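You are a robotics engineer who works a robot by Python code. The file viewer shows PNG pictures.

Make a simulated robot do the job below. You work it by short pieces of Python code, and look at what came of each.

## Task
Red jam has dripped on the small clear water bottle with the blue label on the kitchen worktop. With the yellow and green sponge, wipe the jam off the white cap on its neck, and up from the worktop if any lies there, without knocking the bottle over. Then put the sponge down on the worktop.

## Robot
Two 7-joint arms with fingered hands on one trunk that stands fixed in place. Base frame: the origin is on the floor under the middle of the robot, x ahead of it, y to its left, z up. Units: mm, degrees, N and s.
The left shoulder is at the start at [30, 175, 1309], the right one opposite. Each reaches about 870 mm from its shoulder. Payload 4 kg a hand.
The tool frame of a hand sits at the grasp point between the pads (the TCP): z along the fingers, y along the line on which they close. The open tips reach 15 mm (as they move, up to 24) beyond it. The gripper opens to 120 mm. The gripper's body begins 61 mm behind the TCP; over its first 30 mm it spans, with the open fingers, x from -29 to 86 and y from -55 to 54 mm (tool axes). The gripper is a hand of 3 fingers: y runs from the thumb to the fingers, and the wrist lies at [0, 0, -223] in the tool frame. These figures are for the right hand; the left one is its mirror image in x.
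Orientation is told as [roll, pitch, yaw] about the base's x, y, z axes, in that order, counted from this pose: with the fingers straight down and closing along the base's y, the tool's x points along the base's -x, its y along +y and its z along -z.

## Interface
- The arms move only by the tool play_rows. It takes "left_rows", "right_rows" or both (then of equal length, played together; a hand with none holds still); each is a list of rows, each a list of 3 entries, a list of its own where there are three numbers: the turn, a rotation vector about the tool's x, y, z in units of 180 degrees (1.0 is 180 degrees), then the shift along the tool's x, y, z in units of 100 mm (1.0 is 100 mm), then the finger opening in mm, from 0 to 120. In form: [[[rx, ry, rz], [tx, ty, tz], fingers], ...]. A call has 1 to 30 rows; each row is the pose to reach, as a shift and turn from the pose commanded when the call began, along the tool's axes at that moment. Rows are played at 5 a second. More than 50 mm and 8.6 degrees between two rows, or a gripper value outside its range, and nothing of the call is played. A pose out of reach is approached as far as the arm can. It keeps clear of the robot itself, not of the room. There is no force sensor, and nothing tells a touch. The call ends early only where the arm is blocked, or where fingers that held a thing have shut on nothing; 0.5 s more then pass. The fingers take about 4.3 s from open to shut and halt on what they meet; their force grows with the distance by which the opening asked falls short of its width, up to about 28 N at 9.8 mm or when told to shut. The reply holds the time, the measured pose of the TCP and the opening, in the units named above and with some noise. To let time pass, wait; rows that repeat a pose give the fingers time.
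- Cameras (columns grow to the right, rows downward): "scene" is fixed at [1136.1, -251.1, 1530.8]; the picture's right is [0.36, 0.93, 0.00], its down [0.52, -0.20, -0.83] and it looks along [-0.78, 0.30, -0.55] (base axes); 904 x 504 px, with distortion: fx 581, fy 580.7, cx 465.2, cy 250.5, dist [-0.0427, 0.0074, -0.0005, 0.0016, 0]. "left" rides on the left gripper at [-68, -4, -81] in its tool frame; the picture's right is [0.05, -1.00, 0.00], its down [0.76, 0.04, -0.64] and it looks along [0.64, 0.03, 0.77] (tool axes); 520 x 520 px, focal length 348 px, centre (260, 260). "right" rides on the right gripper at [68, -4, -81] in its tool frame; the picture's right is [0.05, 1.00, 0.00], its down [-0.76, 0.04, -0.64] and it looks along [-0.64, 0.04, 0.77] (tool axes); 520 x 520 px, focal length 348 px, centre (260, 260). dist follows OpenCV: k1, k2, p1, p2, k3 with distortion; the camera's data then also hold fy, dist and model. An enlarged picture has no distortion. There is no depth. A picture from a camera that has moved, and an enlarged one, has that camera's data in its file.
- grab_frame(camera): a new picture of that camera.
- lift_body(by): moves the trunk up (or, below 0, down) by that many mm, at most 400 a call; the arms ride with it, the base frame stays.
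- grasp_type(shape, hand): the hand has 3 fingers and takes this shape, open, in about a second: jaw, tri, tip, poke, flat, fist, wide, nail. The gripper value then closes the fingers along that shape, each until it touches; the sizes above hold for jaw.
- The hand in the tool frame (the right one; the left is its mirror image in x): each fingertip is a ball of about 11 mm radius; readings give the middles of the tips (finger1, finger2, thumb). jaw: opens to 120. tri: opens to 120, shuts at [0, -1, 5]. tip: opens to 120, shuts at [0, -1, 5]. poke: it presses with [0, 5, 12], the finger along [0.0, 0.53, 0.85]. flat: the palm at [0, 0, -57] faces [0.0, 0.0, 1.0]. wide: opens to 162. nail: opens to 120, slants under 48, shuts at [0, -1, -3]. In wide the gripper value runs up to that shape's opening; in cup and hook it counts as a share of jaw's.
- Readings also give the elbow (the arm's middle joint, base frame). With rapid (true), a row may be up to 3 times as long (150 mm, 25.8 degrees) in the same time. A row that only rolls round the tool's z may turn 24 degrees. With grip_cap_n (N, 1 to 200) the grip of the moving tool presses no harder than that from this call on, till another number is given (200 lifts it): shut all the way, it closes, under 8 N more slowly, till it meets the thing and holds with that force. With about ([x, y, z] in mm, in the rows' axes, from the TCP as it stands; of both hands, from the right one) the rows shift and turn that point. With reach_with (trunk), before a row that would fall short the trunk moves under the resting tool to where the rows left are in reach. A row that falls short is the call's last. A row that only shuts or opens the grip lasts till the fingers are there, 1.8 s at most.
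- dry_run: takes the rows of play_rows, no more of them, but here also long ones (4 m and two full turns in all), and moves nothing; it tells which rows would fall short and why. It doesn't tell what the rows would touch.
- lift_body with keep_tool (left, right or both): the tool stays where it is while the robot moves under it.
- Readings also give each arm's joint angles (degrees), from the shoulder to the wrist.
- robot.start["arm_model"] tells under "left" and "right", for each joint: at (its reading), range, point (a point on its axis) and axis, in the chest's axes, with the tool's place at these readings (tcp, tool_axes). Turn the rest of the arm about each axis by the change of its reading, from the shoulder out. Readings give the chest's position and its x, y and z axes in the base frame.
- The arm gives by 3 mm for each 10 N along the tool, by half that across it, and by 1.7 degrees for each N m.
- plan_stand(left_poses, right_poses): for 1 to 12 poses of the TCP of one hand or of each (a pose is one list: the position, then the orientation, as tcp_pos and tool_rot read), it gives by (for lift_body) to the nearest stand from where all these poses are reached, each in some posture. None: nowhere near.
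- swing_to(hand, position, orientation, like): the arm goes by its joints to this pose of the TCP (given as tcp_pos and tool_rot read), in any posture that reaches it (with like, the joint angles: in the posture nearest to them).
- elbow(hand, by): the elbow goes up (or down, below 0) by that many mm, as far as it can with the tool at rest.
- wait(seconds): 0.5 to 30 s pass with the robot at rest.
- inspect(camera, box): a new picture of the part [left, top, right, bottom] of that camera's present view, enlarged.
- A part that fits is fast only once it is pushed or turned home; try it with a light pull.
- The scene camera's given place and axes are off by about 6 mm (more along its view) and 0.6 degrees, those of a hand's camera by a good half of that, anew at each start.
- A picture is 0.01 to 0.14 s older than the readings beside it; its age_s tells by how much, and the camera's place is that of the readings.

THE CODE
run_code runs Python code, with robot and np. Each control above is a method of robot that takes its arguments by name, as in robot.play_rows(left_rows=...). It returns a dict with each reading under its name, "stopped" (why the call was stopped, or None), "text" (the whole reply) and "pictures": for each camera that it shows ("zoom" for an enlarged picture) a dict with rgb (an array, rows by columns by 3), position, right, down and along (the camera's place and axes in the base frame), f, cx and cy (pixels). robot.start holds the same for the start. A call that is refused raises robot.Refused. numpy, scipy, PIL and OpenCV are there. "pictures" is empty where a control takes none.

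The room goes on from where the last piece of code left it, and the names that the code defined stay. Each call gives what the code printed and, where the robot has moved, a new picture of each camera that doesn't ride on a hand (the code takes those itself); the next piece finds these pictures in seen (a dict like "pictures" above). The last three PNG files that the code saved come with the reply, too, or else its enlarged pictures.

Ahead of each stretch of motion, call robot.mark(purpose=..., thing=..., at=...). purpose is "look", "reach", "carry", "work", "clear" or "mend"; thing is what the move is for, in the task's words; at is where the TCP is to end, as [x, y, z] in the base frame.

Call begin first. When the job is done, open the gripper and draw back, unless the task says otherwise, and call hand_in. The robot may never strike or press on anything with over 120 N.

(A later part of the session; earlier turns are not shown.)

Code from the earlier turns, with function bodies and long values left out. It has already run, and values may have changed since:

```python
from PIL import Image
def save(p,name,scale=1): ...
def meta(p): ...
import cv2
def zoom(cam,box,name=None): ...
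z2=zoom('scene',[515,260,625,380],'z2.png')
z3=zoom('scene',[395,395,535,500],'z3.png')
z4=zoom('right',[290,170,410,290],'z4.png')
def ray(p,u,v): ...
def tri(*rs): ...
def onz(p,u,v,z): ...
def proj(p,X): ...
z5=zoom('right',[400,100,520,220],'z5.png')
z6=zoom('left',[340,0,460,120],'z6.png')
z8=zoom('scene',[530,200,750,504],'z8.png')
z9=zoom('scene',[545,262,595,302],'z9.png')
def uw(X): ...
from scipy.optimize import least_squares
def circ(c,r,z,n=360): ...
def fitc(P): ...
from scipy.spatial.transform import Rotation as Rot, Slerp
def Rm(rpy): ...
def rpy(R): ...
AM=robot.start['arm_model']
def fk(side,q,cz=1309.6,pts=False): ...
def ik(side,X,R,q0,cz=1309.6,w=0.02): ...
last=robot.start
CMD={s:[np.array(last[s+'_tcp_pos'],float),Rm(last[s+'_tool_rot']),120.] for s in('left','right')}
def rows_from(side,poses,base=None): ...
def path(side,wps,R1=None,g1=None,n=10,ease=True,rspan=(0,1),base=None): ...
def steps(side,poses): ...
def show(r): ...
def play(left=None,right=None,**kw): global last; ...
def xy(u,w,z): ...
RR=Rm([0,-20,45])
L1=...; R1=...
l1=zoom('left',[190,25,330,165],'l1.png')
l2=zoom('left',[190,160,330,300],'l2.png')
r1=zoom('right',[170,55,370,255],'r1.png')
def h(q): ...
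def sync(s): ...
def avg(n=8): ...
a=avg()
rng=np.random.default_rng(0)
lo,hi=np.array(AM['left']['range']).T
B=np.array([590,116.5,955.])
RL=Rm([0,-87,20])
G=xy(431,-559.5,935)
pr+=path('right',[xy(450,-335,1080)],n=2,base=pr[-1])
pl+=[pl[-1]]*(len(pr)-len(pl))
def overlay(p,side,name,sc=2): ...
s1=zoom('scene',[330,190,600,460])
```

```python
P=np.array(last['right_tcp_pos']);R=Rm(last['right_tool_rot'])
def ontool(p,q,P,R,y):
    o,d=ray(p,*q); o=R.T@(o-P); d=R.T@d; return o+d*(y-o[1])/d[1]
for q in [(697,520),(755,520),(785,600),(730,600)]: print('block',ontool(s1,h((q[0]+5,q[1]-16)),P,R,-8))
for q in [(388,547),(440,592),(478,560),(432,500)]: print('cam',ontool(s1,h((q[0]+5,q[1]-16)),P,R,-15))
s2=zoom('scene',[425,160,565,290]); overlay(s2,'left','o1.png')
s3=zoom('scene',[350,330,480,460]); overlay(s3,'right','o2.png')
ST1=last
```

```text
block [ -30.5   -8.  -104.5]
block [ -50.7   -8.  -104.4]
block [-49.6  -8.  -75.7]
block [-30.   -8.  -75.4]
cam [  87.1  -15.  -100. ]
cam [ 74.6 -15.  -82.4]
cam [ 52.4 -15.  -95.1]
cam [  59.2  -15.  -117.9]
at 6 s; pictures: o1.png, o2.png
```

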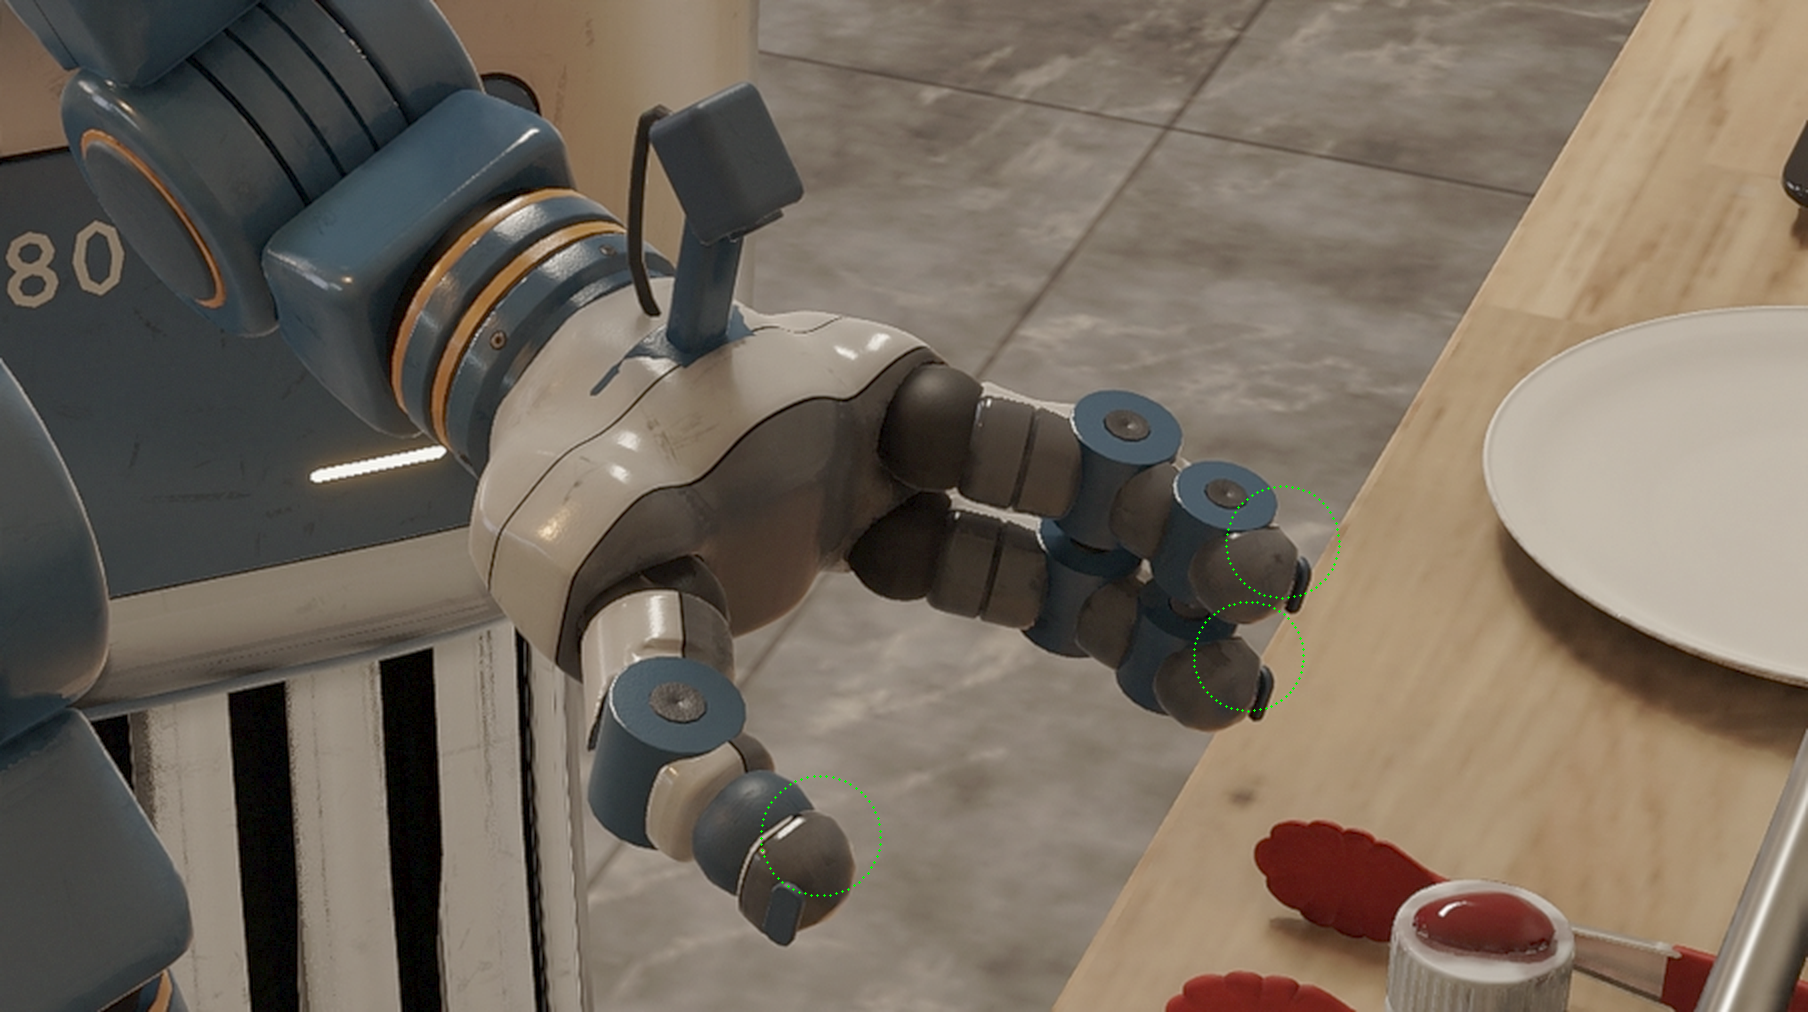

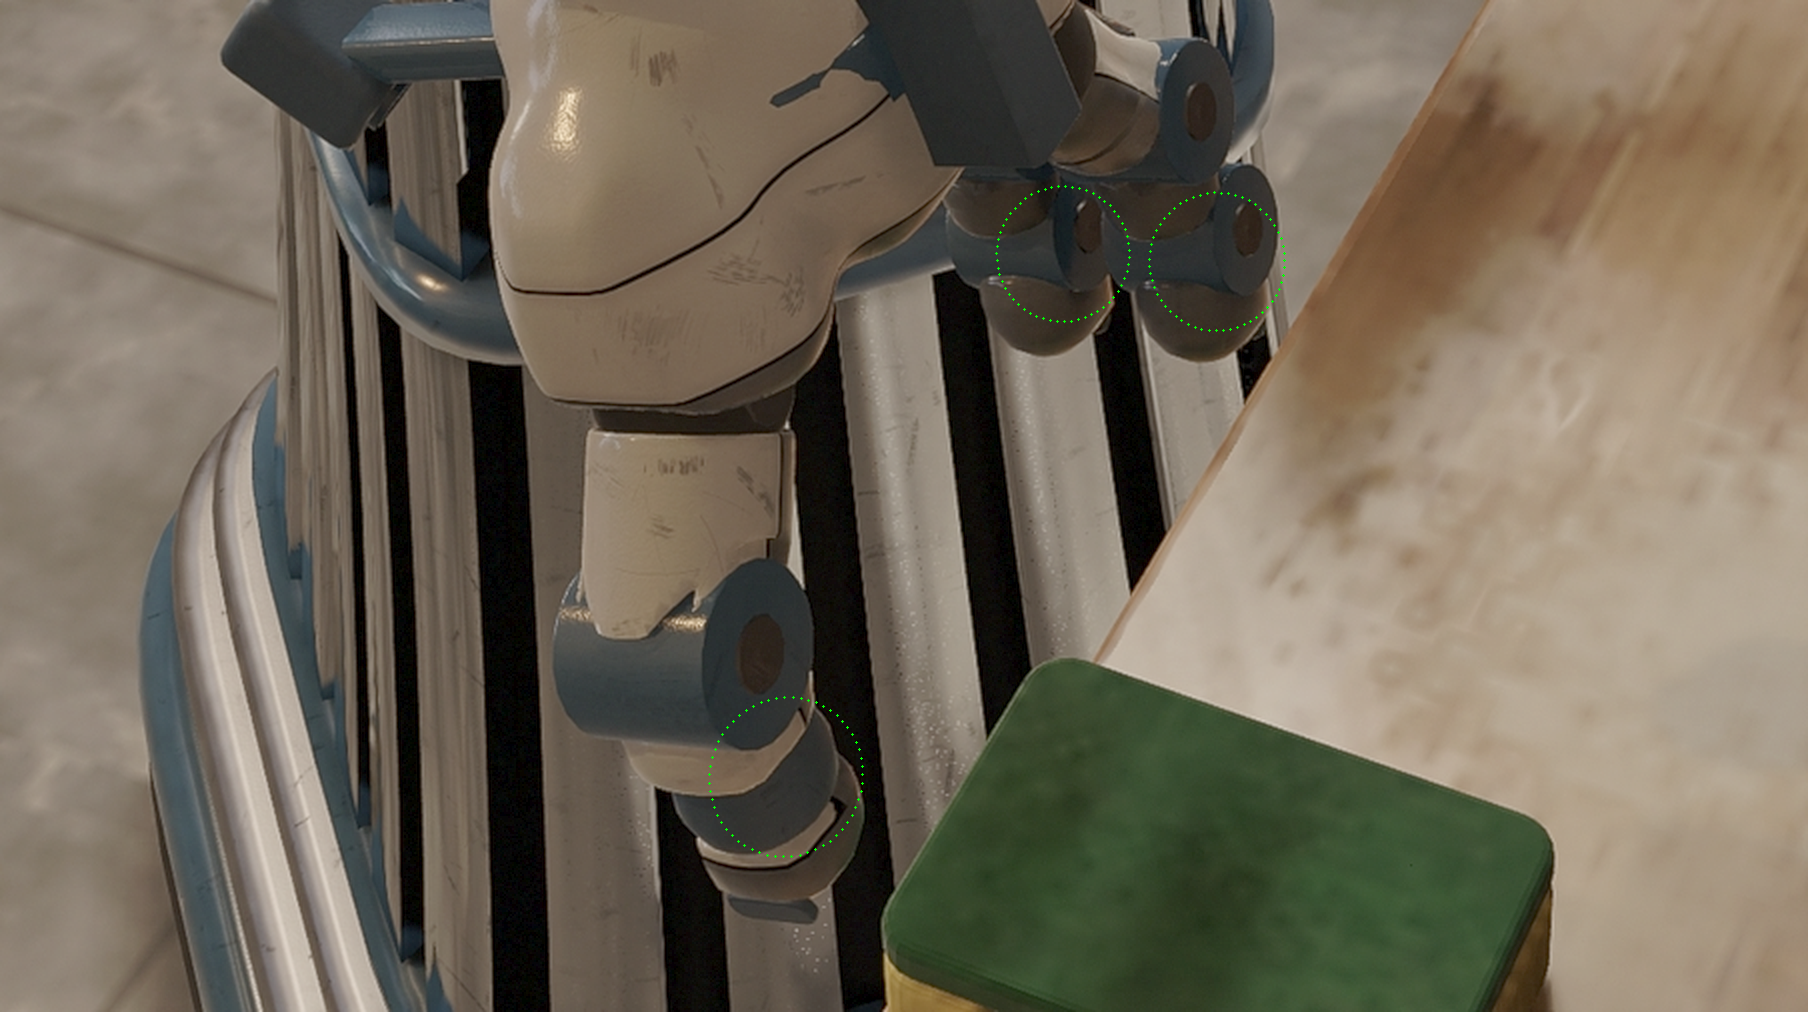

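```python
def corr(p,c):
    A=np.array([p['right'],p['down'],p['along']]).T; A2=A@Rot.from_rotvec(np.radians(c[3:])).as_matrix()
    q=dict(p); q['position']=np.array(p['position'])+A@c[:3]; q['right'],q['down'],q['along']=A2.T; return q
def tips(st,side,nom): return [np.array(st[side+'_tcp_pos'])+Rm(st[side+'_tool_rot'])@np.array(f) for f in nom]
TL=tips(ST1,'left',[[-15,60.3,4.6],[15,60.3,4.6],[0,-62.4,3.1]]); TR=tips(ST1,'right',[[15,56.7,4.2],[-15,56.7,4.2],[0,-58.6,3]])
names=['bx','by','zc','rc','zl','rl','zlab','rlab','zw','rb','su','sw','sz','sa','sl','sb','kx','ky','jx','jy','eu','ea','rt']
x0=np.r_[np.zeros(18),590,116,1057,15.7,1042,16,958,28.5,910,27.5,432,-560,941,0,47.5,32.5,756,35,496,91,383,0,11]
def oz(p,q,z):
    o,d=ray(p,*q); return o+d*(z-o[2])/d[2]
def res(x):
    cs,cl,cr=x[:6],x[6:12],x[12:18]; v=dict(zip(names,x[18:])); r=[]
    r+=list(cs/[4,4,8,.4,.4,.4])+list(cl/[2.2,2.2,3,.25,.25,.25])+list(cr/[2.2,2.2,3,.25,.25,.25])+[(v['rt']-11)/.4]
    def pt(p,c,q,X,s):
        p=corr(p,c);o,d=ray(p,*q); e=(X-o)-d*((X-o)@d); r.extend([e@p['right']/s,e@p['down']/s])
    for q,X in zip([(1243,570),(1208,677),(796,868)],TL): pt(s2,cs,h(q),X,.9)
    for q,X in zip([(1046,288),(1200,292),(778,822)],TR): pt(s3,cs,h(q),X,.9)
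    for p,c,T,QQ in((R1,cr,TR,[[(822,445),(835,410),(870,385),(910,377),(835,490),(860,513)],[(765,585),(775,555),(800,538),(775,625),(790,640)],[(222,495),(210,455),(175,427),(125,415),(205,540)]]),(L1,cl,TL,[[(191,435),(178,395),(145,368),(105,358),(180,470),(165,490)],[(248,580),(238,548),(210,526),(180,520),(238,610)],[(848,485),(858,450),(890,423),(940,409),(858,525)]])):
        pc=corr(p,c)
        for X,Q in zip(T,QQ):
            for q in Q:
                o,d=ray(pc,*h(q)); r.append((np.linalg.norm(np.cross(X-o,d))-v['rt'])/.9)
    def ci(p,c,Q,z,rad,s=1.):
        pc=corr(p,c)
        for q in Q: r.append((np.linalg.norm(oz(pc,q,z)[:2]-[v['bx'],v['by']])-rad)/s)
    ci(l1,cl,map(h,[(222,275),(245,222),(295,186),(560,148),(640,172),(700,218),(712,265),(670,318),(560,360),(420,373),(290,350)]),v['zc'],v['rc'],1.5)
    ci(z9,cs,[(301,215),(330,168),(420,139),(500,150),(570,190),(594,245),(560,291),(470,309),(380,291),(320,252)],v['zc'],v['rc'],1.5)
    ci(l1,cl,map(h,[(268,555),(320,592),(400,614),(480,618),(580,599),(660,562),(700,522)]),v['zl'],v['rl']);ci(z9,cs,[(294,345),(320,380),(380,412),(450,424),(510,416),(560,392)],v['zl'],v['rl'])
    ci(l2,cl,map(h,[(258,445),(320,510),(420,557),(520,570),(640,553),(750,497),(820,422)]),v['zlab'],v['rlab']);ci(z2,cs,[(342,308),(350,328),(380,350),(425,360),(470,354)],v['zlab'],v['rlab']);ci(z5,cr,[(438,397),(447,368),(470,338),(495,318),(519,307)],v['zlab'],v['rlab'],3)
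    ci(l2,cl,map(h,[(380,820),(460,860),(550,872),(650,858),(740,812)]),v['zw']+1.5,v['rb'],2);ci(z2,cs,[(345,432),(370,452),(410,463),(440,461)],v['zw']+1.5,v['rb'],2)
    a=np.radians(45+v['sa']);Us=np.array([np.cos(a),np.sin(a),0]);Ws=np.array([-Us[1],Us[0],0]);C=xy(v['su'],v['sw'],v['sz'])
    for (i,j),qa,qb in zip([(-1,1),(1,1),(1,-1),(-1,-1)],[(303,91),(621,200),(529,396),(195,266)],[(229,148),(373,322),(223,412),(79,255)]):
        X=C+i*v['sl']*Us+j*v['sb']*Ws; pt(z3,cs,qa,X,1.5); pt(z4,cr,qb,X,1.5)
    pc=corr(r1,cr)
    for q,ax,val in [((110,380),Ws,-v['sb']),((180,890),Ws,-v['sb']),((885,440),Ws,v['sb']),((715,935),Ws,v['sb']),((260,954),Us,v['sl']),((640,978),Us,v['sl']),((220,285),Us,-v['sl']),((800,330),Us,-v['sl'])]:
        r.append(((oz(pc,h(q),v['sz'])-C)@ax-val)/1.)
    for q in [(230,54),(780,96)]: r.append(((oz(pc,h(q),v['zw']+1)-C)@Us+v['sl'])/1.)
    K=np.array([v['kx'],v['ky'],v['zw']]); pt(z4,cr,(510,376),K,1.3);pt(R1,cr,h((624,534)),K,.8);pt(L1,cl,h((796,298)),K,1);pt(z8,cs,(333,431),K,1)
    J=np.array([v['jx'],v['jy'],v['zw']]); pt(z6,cl,(228,254),J,2);pt(L1,cl,h((503,724)),J,2);pt(z2,cs,(238,279),J,2)
    r+=[v['eu']-383,v['ea']]
    return np.array(r)
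sol=least_squares(res,x0); sd=np.sqrt(np.diag(np.linalg.inv(sol.jac.T@sol.jac)))
CS,CL,CR=sol.x[:6],sol.x[6:12],sol.x[12:18]
print(CS.round(2).tolist(),CL.round(2).tolist(),CR.round(2).tolist(),'rms',np.sqrt(np.mean(sol.fun**2)))
V=dict(zip(names,sol.x[18:]))
for n,a,b in zip(names,sol.x[18:],sd[18:]): print(n,round(a,1),'+-',round(b,1))
```

```text
[-2.18, -2.88, -2.7, 0.2, 0.54, 0.59] [-0.67, 0.25, -1.61, 0.21, -0.01, -0.04] [-0.92, -3.27, -2.47, -0.15, 0.22, -0.35] rms 0.4779556168182121
bx 587.5 +- 0.5
by 117.8 +- 0.5
zc 1059.9 +- 0.5
rc 15.7 +- 0.3
zl 1044.4 +- 0.8
rl 15.7 +- 0.8
zlab 963.3 +- 1.2
rlab 28.5 +- 0.8
zw 911.6 +- 0.9
rb 27.2 +- 0.9
su 427.7 +- 0.7
sw -560.5 +- 0.5
sz 942.1 +- 0.8
sa -0.4 +- 0.5
sl 46.8 +- 0.5
sb 31.6 +- 0.4
kx 754.3 +- 0.8
ky 37.2 +- 0.9
jx 497.6 +- 1.5
jy 92.7 +- 1.4
eu 383.0 +- 1.0
ea 0.0 +- 1.0
rt 11.3 +- 0.2
at 6 s; pictures: none, as the robot has not moved
```

```python
RL=Rm([0,-87,20]); RR=Rm([0,-20,44.6])
BC=np.array([587.5,117.8,0])
B=BC+[0,0,968]+RL[:,1]*1.0-RL[:,2]*1.5
G=xy(426.5,-559.5,935.3)
pl=path('left',[B-RL[:,2]*62+[0,0,20],B],RL,82,n=9)
pr=path('right',[G+[-5,-5,32],G],RR,82,n=9)
print(steps('right',pr),steps('left',pl),[p[0] for p in pl])
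d=robot.dry_run(left_rows=rows_from('left',pl),right_rows=rows_from('right',pr)); print(d['text'])
def hands():
    l=robot.grab_frame(camera='left')['pictures']['left']; r=robot.grab_frame(camera='right')['pictures']['right']
    im=np.hstack([l['rgb'],r['rgb']]); Image.fromarray(np.clip(255*(im/255.)**0.75,0,255).astype(np.uint8)).resize((2080,1040),Image.LANCZOS).save('hands.png'); return l,r
if 'every row' in d['text']:
    robot.mark(purpose='reach',thing='yellow and green sponge (right hand) and water bottle (left hand)',at=G.round(1).tolist())
    play(pl,pr)
    L2,R2=hands(); s4=zoom('scene',[380,260,640,500],'s4.png')
```

```text
(np.float64(12.6), np.float64(0.1)) (np.float64(20.3), np.float64(1.6)) [array([ 488.8,   76.5, 1043.4]), array([ 495.6,   80.7, 1031. ]), array([ 504.8,   86. , 1016.1]), array([ 516.7,   92.1, 1001.2]), array([531.3,  98.6, 988.7]), array([547.9, 105. , 980. ]), array([564.1, 110.8, 974.2]), array([577.4, 115.4, 970.3]), array([585.8, 118.2, 968.1])]
every row is in reach
left fingertips at the last pose, as now bent (base frame): [[569.0, 175.0, 981.0], [567.0, 176.0, 951.0], [608.0, 60.0, 966.0]]
right fingertips at the last pose, as now bent (base frame): [[650.0, -62.0, 928.0], [670.0, -42.0, 939.0], [741.0, -135.0, 934.0]]
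stopped None clock 8.3 chest [0.5, 0.0, 1308.6]
left [586.0, 117.8, 965.0] [-2.9, -87.0, 23.0] 81.1 err [ 0.2 -0.4 -3.1] q [-42.2, 107.1, -40.4, 92.0, 61.1, -66.3, 106.8] elb [278.9, -47.4, 1258.7]
right [699.1, -94.7, 934.8] [0.4, -20.2, 44.6] 81.9 err [ 1.9 -0.7 -0.5] q [9.4, 91.5, 25.2, 30.7, -37.8, 47.7, -127.0] elb [358.1, -197.1, 1254.8]
at 8 s; pictures: scene, s4.png
```

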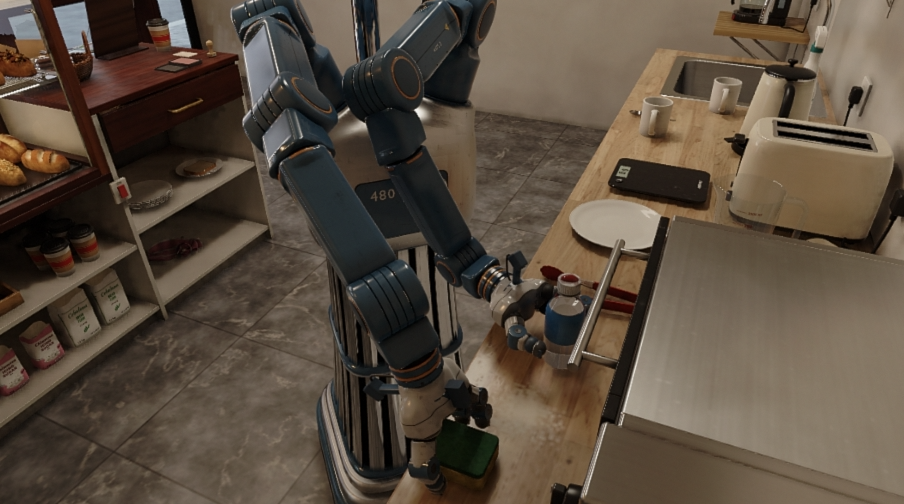

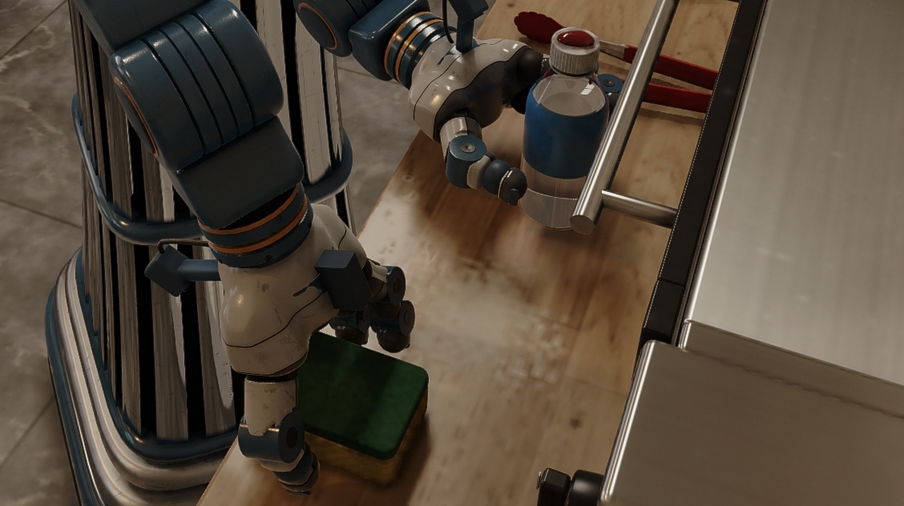

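View /workdir/runs/start0/hands.png

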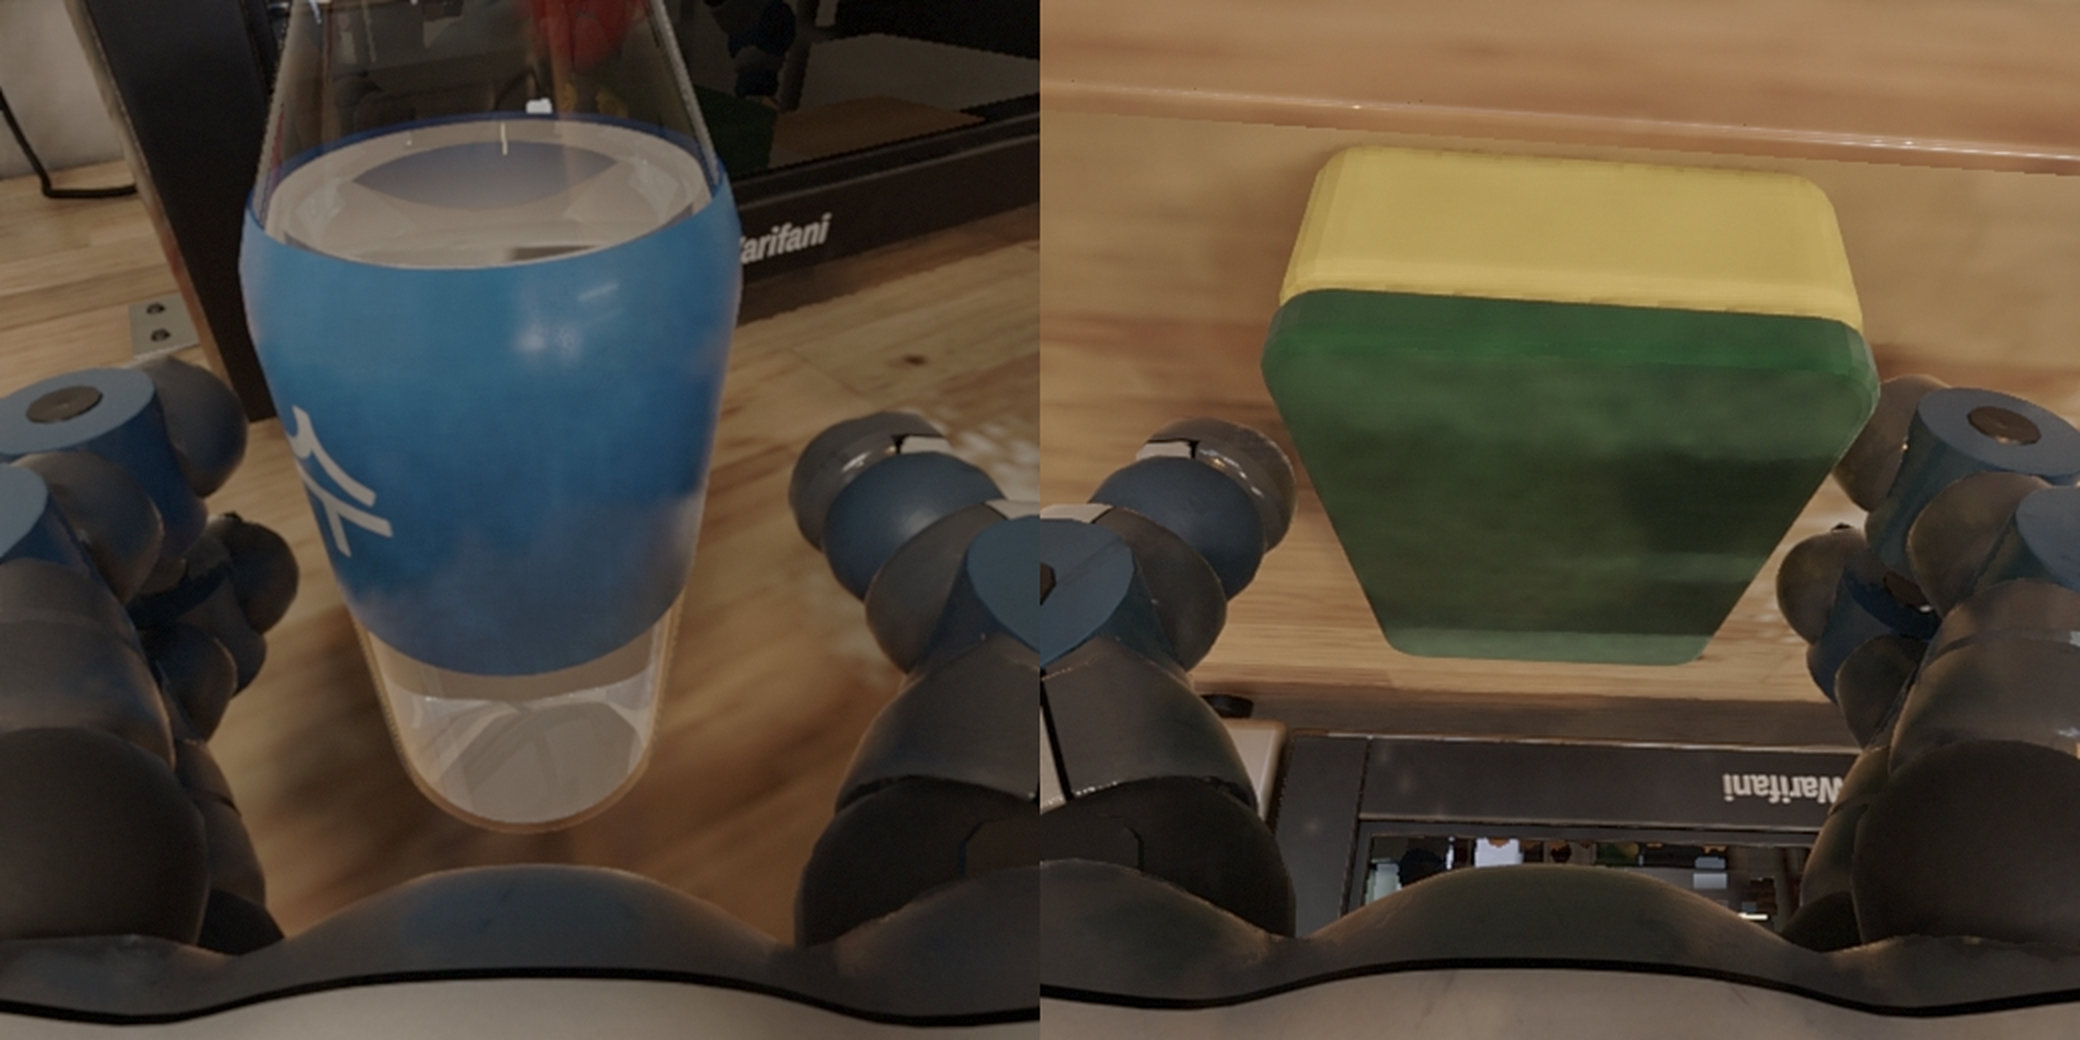

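```python
lc=corr(L2,CL); rc=corr(R2,CR)
c,_=fitc([oz(lc,h(q),963.3) for q in [(360,622),(400,651),(460,671),(520,676),(590,665),(650,632),(680,595)]]); print('bottle',c)
PL=np.array(last['left_tcp_pos']);RLm=Rm(last['left_tool_rot']); bt=RLm.T@(np.array([c[0],c[1],965])-PL); print('in tool',bt,last['left_fingertips'])
PR=np.array(last['right_tcp_pos']);RRm=Rm(last['right_tool_rot'])
sp=[RRm.T@(oz(rc,h((q[0]-1040,q[1])),942)-PR) for q in [(1290,435),(1380,630),(1840,460),(1712,640),(1550,661),(1560,355)]]; print(np.array(sp),last['right_fingertips'])
if abs(bt[1]+1)<2.5:
    robot.mark(purpose='reach',thing='yellow and green sponge (right hand) and water bottle (left hand)',at=G.round(1).tolist())
    pl=[(CMD['left'][0],CMD['left'][1],50)]; pr=[(CMD['right'][0],CMD['right'][1],50)]
    play(pl,pr); print(last['left_fingertips'],last['right_fingertips'])
    s4=zoom('scene',[380,260,640,500],'s4.png')
    L3=robot.grab_frame(camera='left')['pictures']['left']; R3=robot.grab_frame(camera='right')['pictures']['right']
    save(L3,'L3.png',2);save(R3,'R3.png',2)
```

```text
bottle [588.6 118.8  28.4]
in tool [-0.1  0.   2.8] [[-15.6, 51.9, 4.6], [15.1, 51.3, 5.3], [0.0, -53.1, 3.1]]
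[[ 27.2 -30.9 -17.9]
 [-29.  -31.2   2.8]
 [ 27.5  30.4 -17.6]
 [-28.   30.4   2.8]
 [-42.6   0.8   8. ]
 [ 41.1  -2.1 -22.8]] [[14.4, 51.7, 5.6], [-15.4, 52.1, 5.3], [0.5, -53.5, 2.3]]
stopped None clock 9.8 chest [0.6, 0.2, 1308.6]
left [585.7, 118.0, 964.7] [-2.8, -86.8, 22.8] 51.4 err [-0.1 -0.2 -3.4] q [-42.2, 107.1, -40.4, 92.1, 61.0, -66.3, 106.8] elb [278.9, -47.4, 1258.7]
right [699.2, -94.6, 934.8] [0.3, -20.2, 44.5] 41.9 err [ 2.  -0.6 -0.5] q [9.4, 91.5, 25.2, 30.8, -37.8, 47.7, -127.0] elb [360.8, -197.1, 1257.6]
[[-14.7, 36.9, 5.7], [14.8, 36.8, 5.7], [-0.1, -35.8, 2.7]] [[15.1, 29.6, 4.3], [-14.9, 28.9, 3.1], [-0.5, -30.1, 2.4]]
at 10 s; pictures: scene, s4.png, L3.png, R3.png
```

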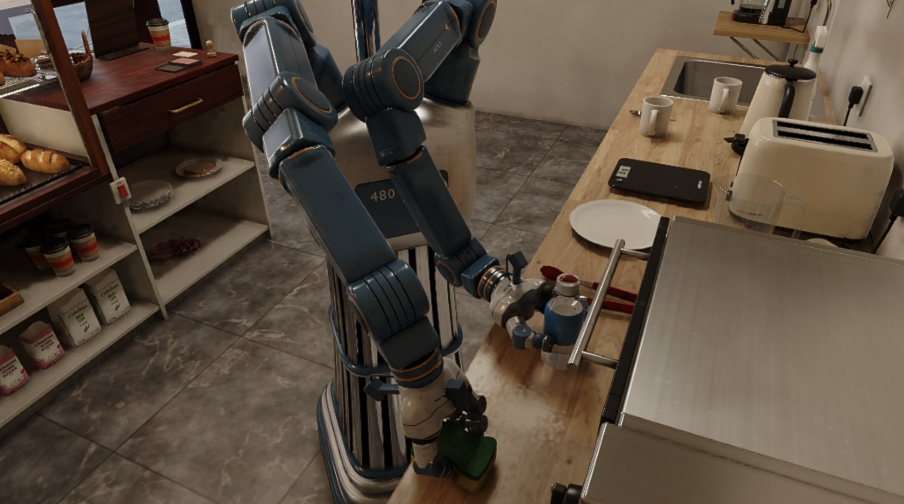

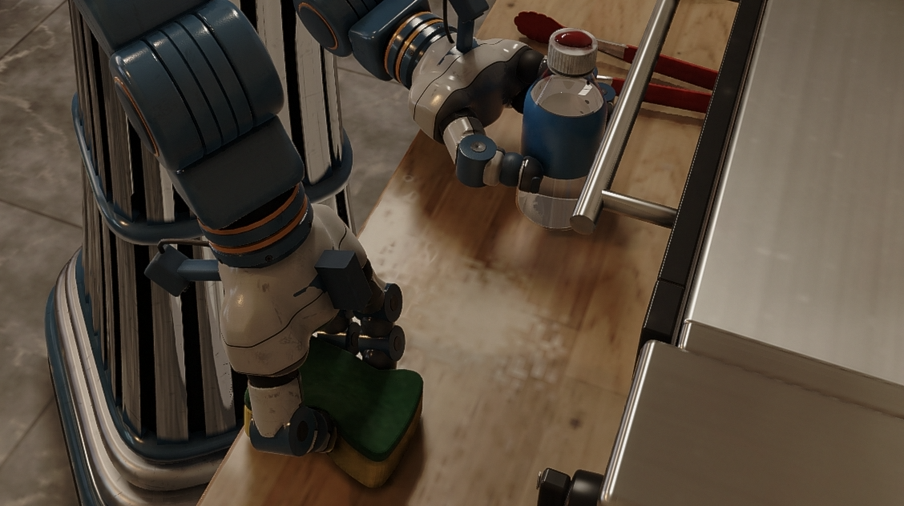

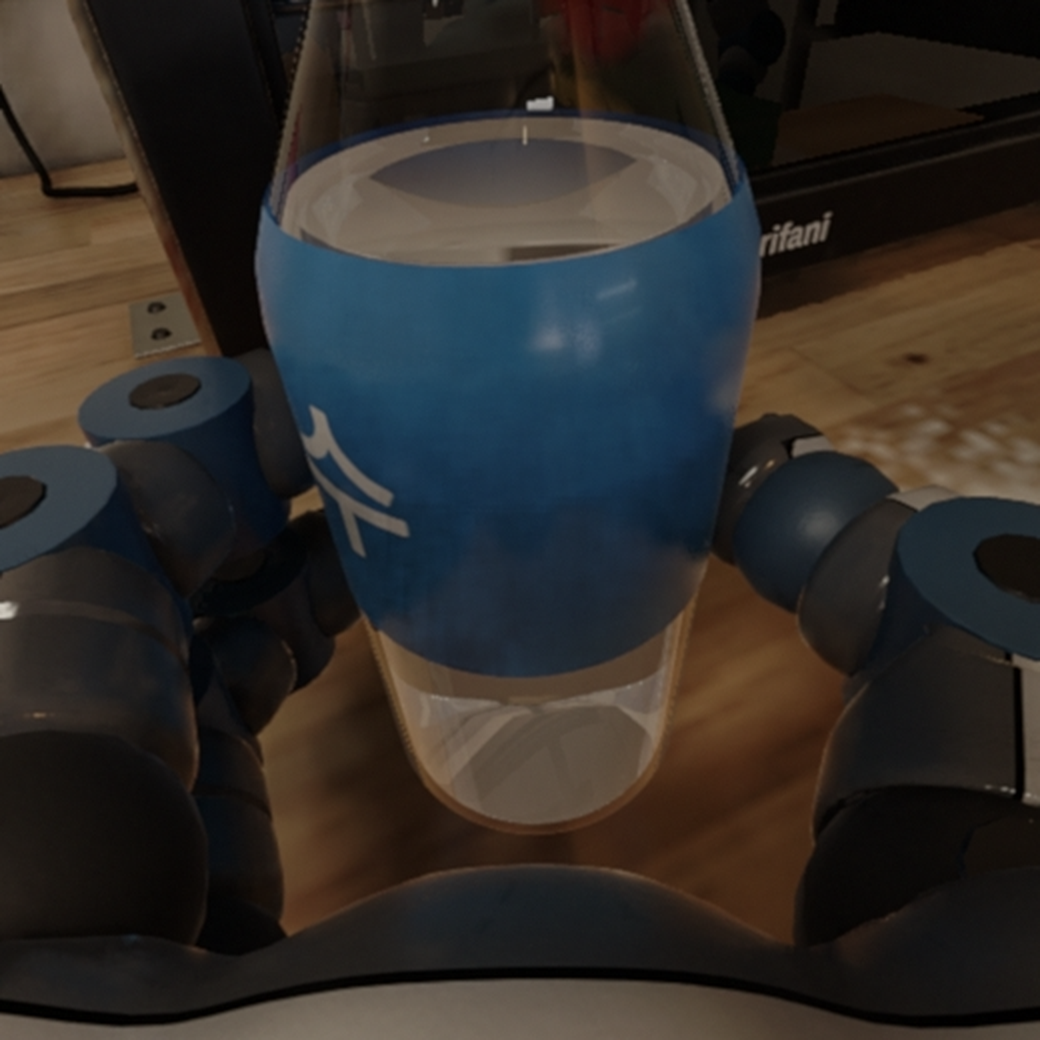

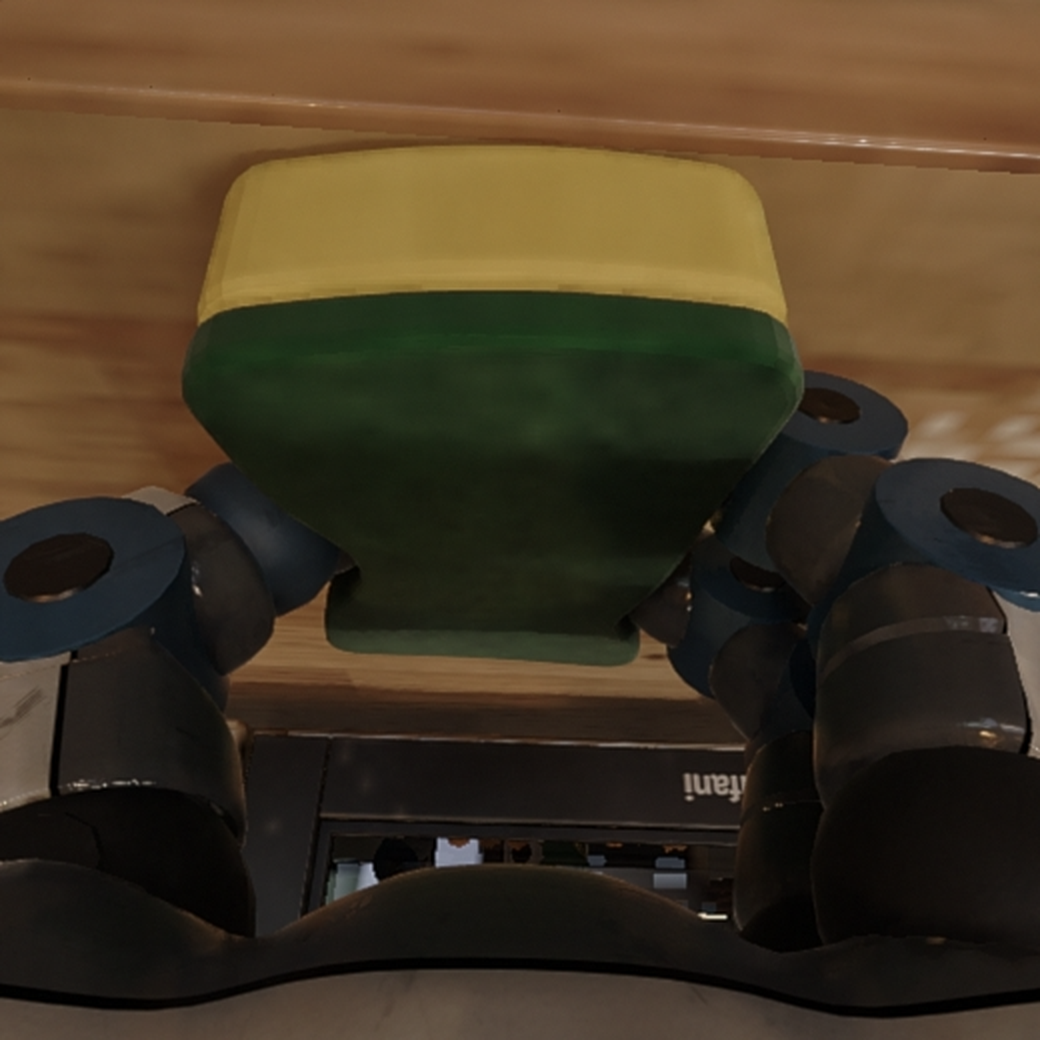

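```python
sync('right')
lc=corr(L3,CL); c,_=fitc([oz(lc,h(q),963.3) for q in [(370,622),(410,652),(470,672),(530,677),(600,667),(660,636),(695,592)]]); print('bottle',c,uw([c[0],c[1],0]))
bu,bw,_=uw([c[0]-.5,c[1]-.5,0])
RR=Rm([0,-20,44.6])
pr=path('right',[xy(427,-553,990),xy(440,-485,1082),xy(486,bw,1106)],RR,n=15)
print(steps('right',pr),[uw(p[0]) for p in pr])
d=robot.dry_run(right_rows=rows_from('right',pr)); print(d['text'])
if 'every row' in d['text']:
    robot.mark(purpose='carry',thing='yellow and green sponge, to the white cap',at=pr[-1][0].round(1).tolist())
    play(None,pr)
    s5=zoom('scene',[500,210,640,340],'s5.png')
    R4=robot.grab_frame(camera='right')['pictures']['right']; save(R4,'R4.png',2)
```

```text
bottle [588.5 117.4  28.5] [ 499.1 -333.1    0. ]
(np.float64(29.5), np.float64(0.0)) [array([ 427.3, -560.4,  945.3]), array([ 427. , -558.8,  960.6]), array([ 426.9, -555.5,  980. ]), array([ 427.4, -548.8, 1002.4]), array([ 429. , -537.4, 1026.3]), array([ 431.9, -521.2, 1049.7]), array([ 436.3, -500.7, 1070.5]), array([ 442. , -477.2, 1086.6]), array([ 448.8, -452.1, 1097.1]), array([ 456.3, -426.6, 1103.2]), array([ 464. , -401.8, 1106. ]), array([ 471.2, -379. , 1106.9]), array([ 477.5, -359.3, 1106.8]), array([ 482.6, -343.7, 1106.3]), array([ 486. , -333.1, 1106. ])]
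every row is in reach
right fingertips at the last pose, as now bent (base frame): [[547.0, 124.0, 1098.0], [567.0, 143.0, 1108.0], [603.0, 86.0, 1104.0]]
stopped None clock 13.7 chest [0.6, 0.2, 1308.6]
left [585.8, 117.9, 964.7] [-2.6, -86.8, 22.5] 52.3 err [ 0.  -0.3 -3.4] q [-42.2, 107.0, -40.4, 92.1, 61.1, -66.3, 106.8] elb [273.9, -44.6, 1256.6]
right [578.6, 110.5, 1107.5] [0.1, -20.3, 44.5] 43.0 err [-0.6  2.4  1.5] q [-14.6, 61.7, 15.5, 77.1, -41.0, 37.4, -84.2] elb [326.7, -135.9, 1458.7]
at 14 s; pictures: scene, s5.png, R4.png
```

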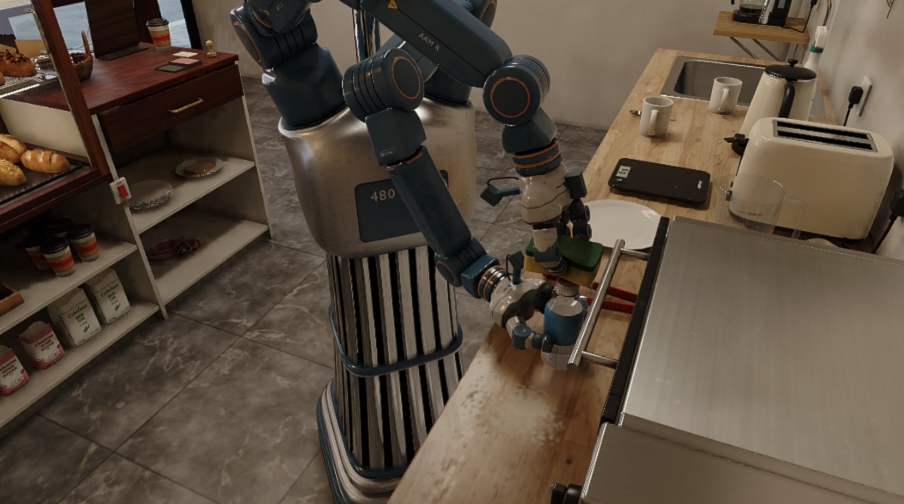

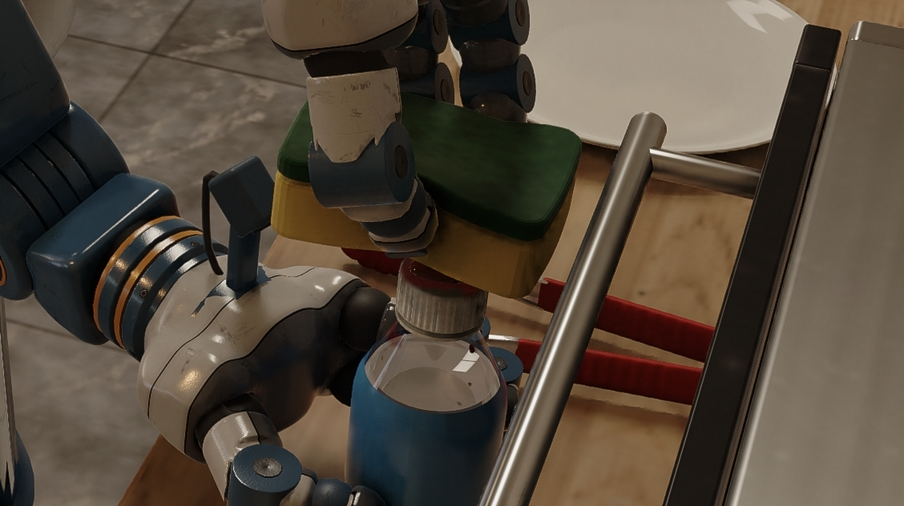

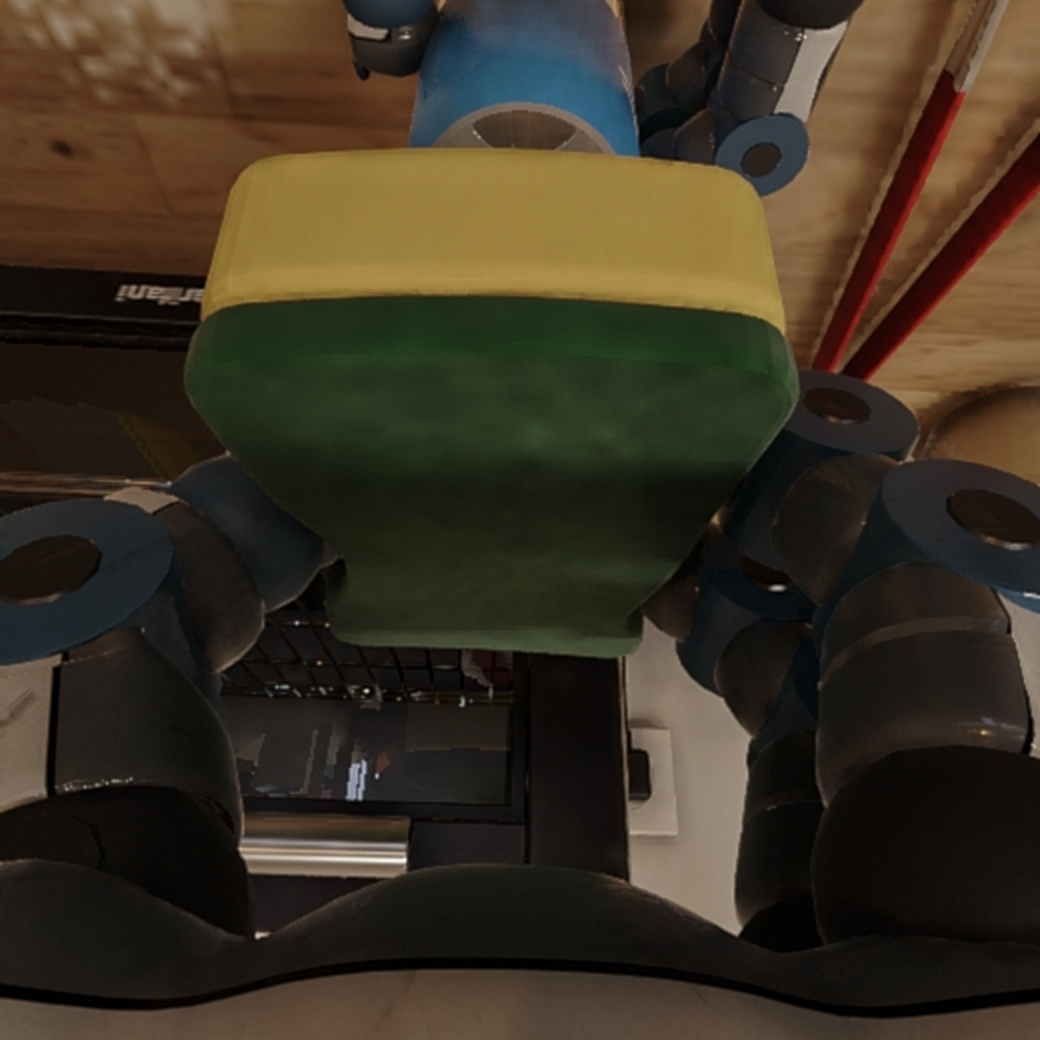

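```python
k=tri(ray(corr(R4,CR),*h((408,846))),ray(corr(s5,CS),650,124)); print('handle end',k,uw(k[0]))
rc=corr(R4,CR)
print('label top in right cam',[ (Z,fitc([oz(rc,h(q),Z) for q in [(432,147),(460,120),(490,106),(525,102),(560,110),(590,128),(615,153)]])) for Z in (1010,1015)])
sync('right')
RW=Rm([0,-21.3,44.6])
pr=path('right',[xy(bu+4,bw,1094),xy(bu+8,bw,1082)],RW,n=7)
print(steps('right',pr),[uw(p[0]) for p in pr])
robot.mark(purpose='work',thing='wipe the jam off the white cap with the sponge',at=pr[-1][0].round(1).tolist())
play(None,pr); print(uw(last['right_tcp_pos']),last['right_fingertips'])
s6=zoom('scene',[510,235,620,325],'s6.png')
R5=robot.grab_frame(camera='right')['pictures']['right']; save(R5,'R5.png',2)
L5=robot.grab_frame(camera='left')['pictures']['left']; save(L5,'L5.png',2)
```

```text
handle end (array([ 644.7,  147.9, 1147.2]), [1.0, 1.0]) [ 560.5 -351.3 1147.2]
label top in right cam [(1010, (array([589.8, 119.5,  25.2]), np.float64(0.3))), (1015, (array([587.3, 116.8,  24.4]), np.float64(0.3)))]
(np.float64(6.0), np.float64(0.2)) [array([ 489.7, -331.4, 1105.9]), array([ 493.7, -332. , 1103.1]), array([ 498.2, -332.6, 1099.3]), array([ 502. , -333.1, 1094.6]), array([ 504.4, -333.2, 1089.4]), array([ 505.7, -333.2, 1084.8]), array([ 506.4, -333.1, 1082. ])]
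stopped None clock 15.5 chest [0.4, 0.1, 1308.6]
left [585.7, 117.9, 964.7] [-2.6, -86.8, 22.5] 52.3 err [-0.1 -0.3 -3.4] q [-42.2, 107.1, -40.4, 92.0, 61.0, -66.2, 106.8] elb [276.3, -48.6, 1256.1]
right [594.9, 120.7, 1082.0] [-0.4, -20.9, 44.9] 43.3 err [ 1.3 -1.8  0. ] q [-15.0, 66.9, 14.9, 71.7, -41.8, 36.5, -85.0] elb [336.5, -121.2, 1432.0]
[ 506.  -335.3 1082. ] [[14.8, 33.8, 4.9], [-14.8, 33.0, 5.9], [-0.7, -35.1, 3.9]]
at 16 s; pictures: scene, s6.png, R5.png, L5.png
```

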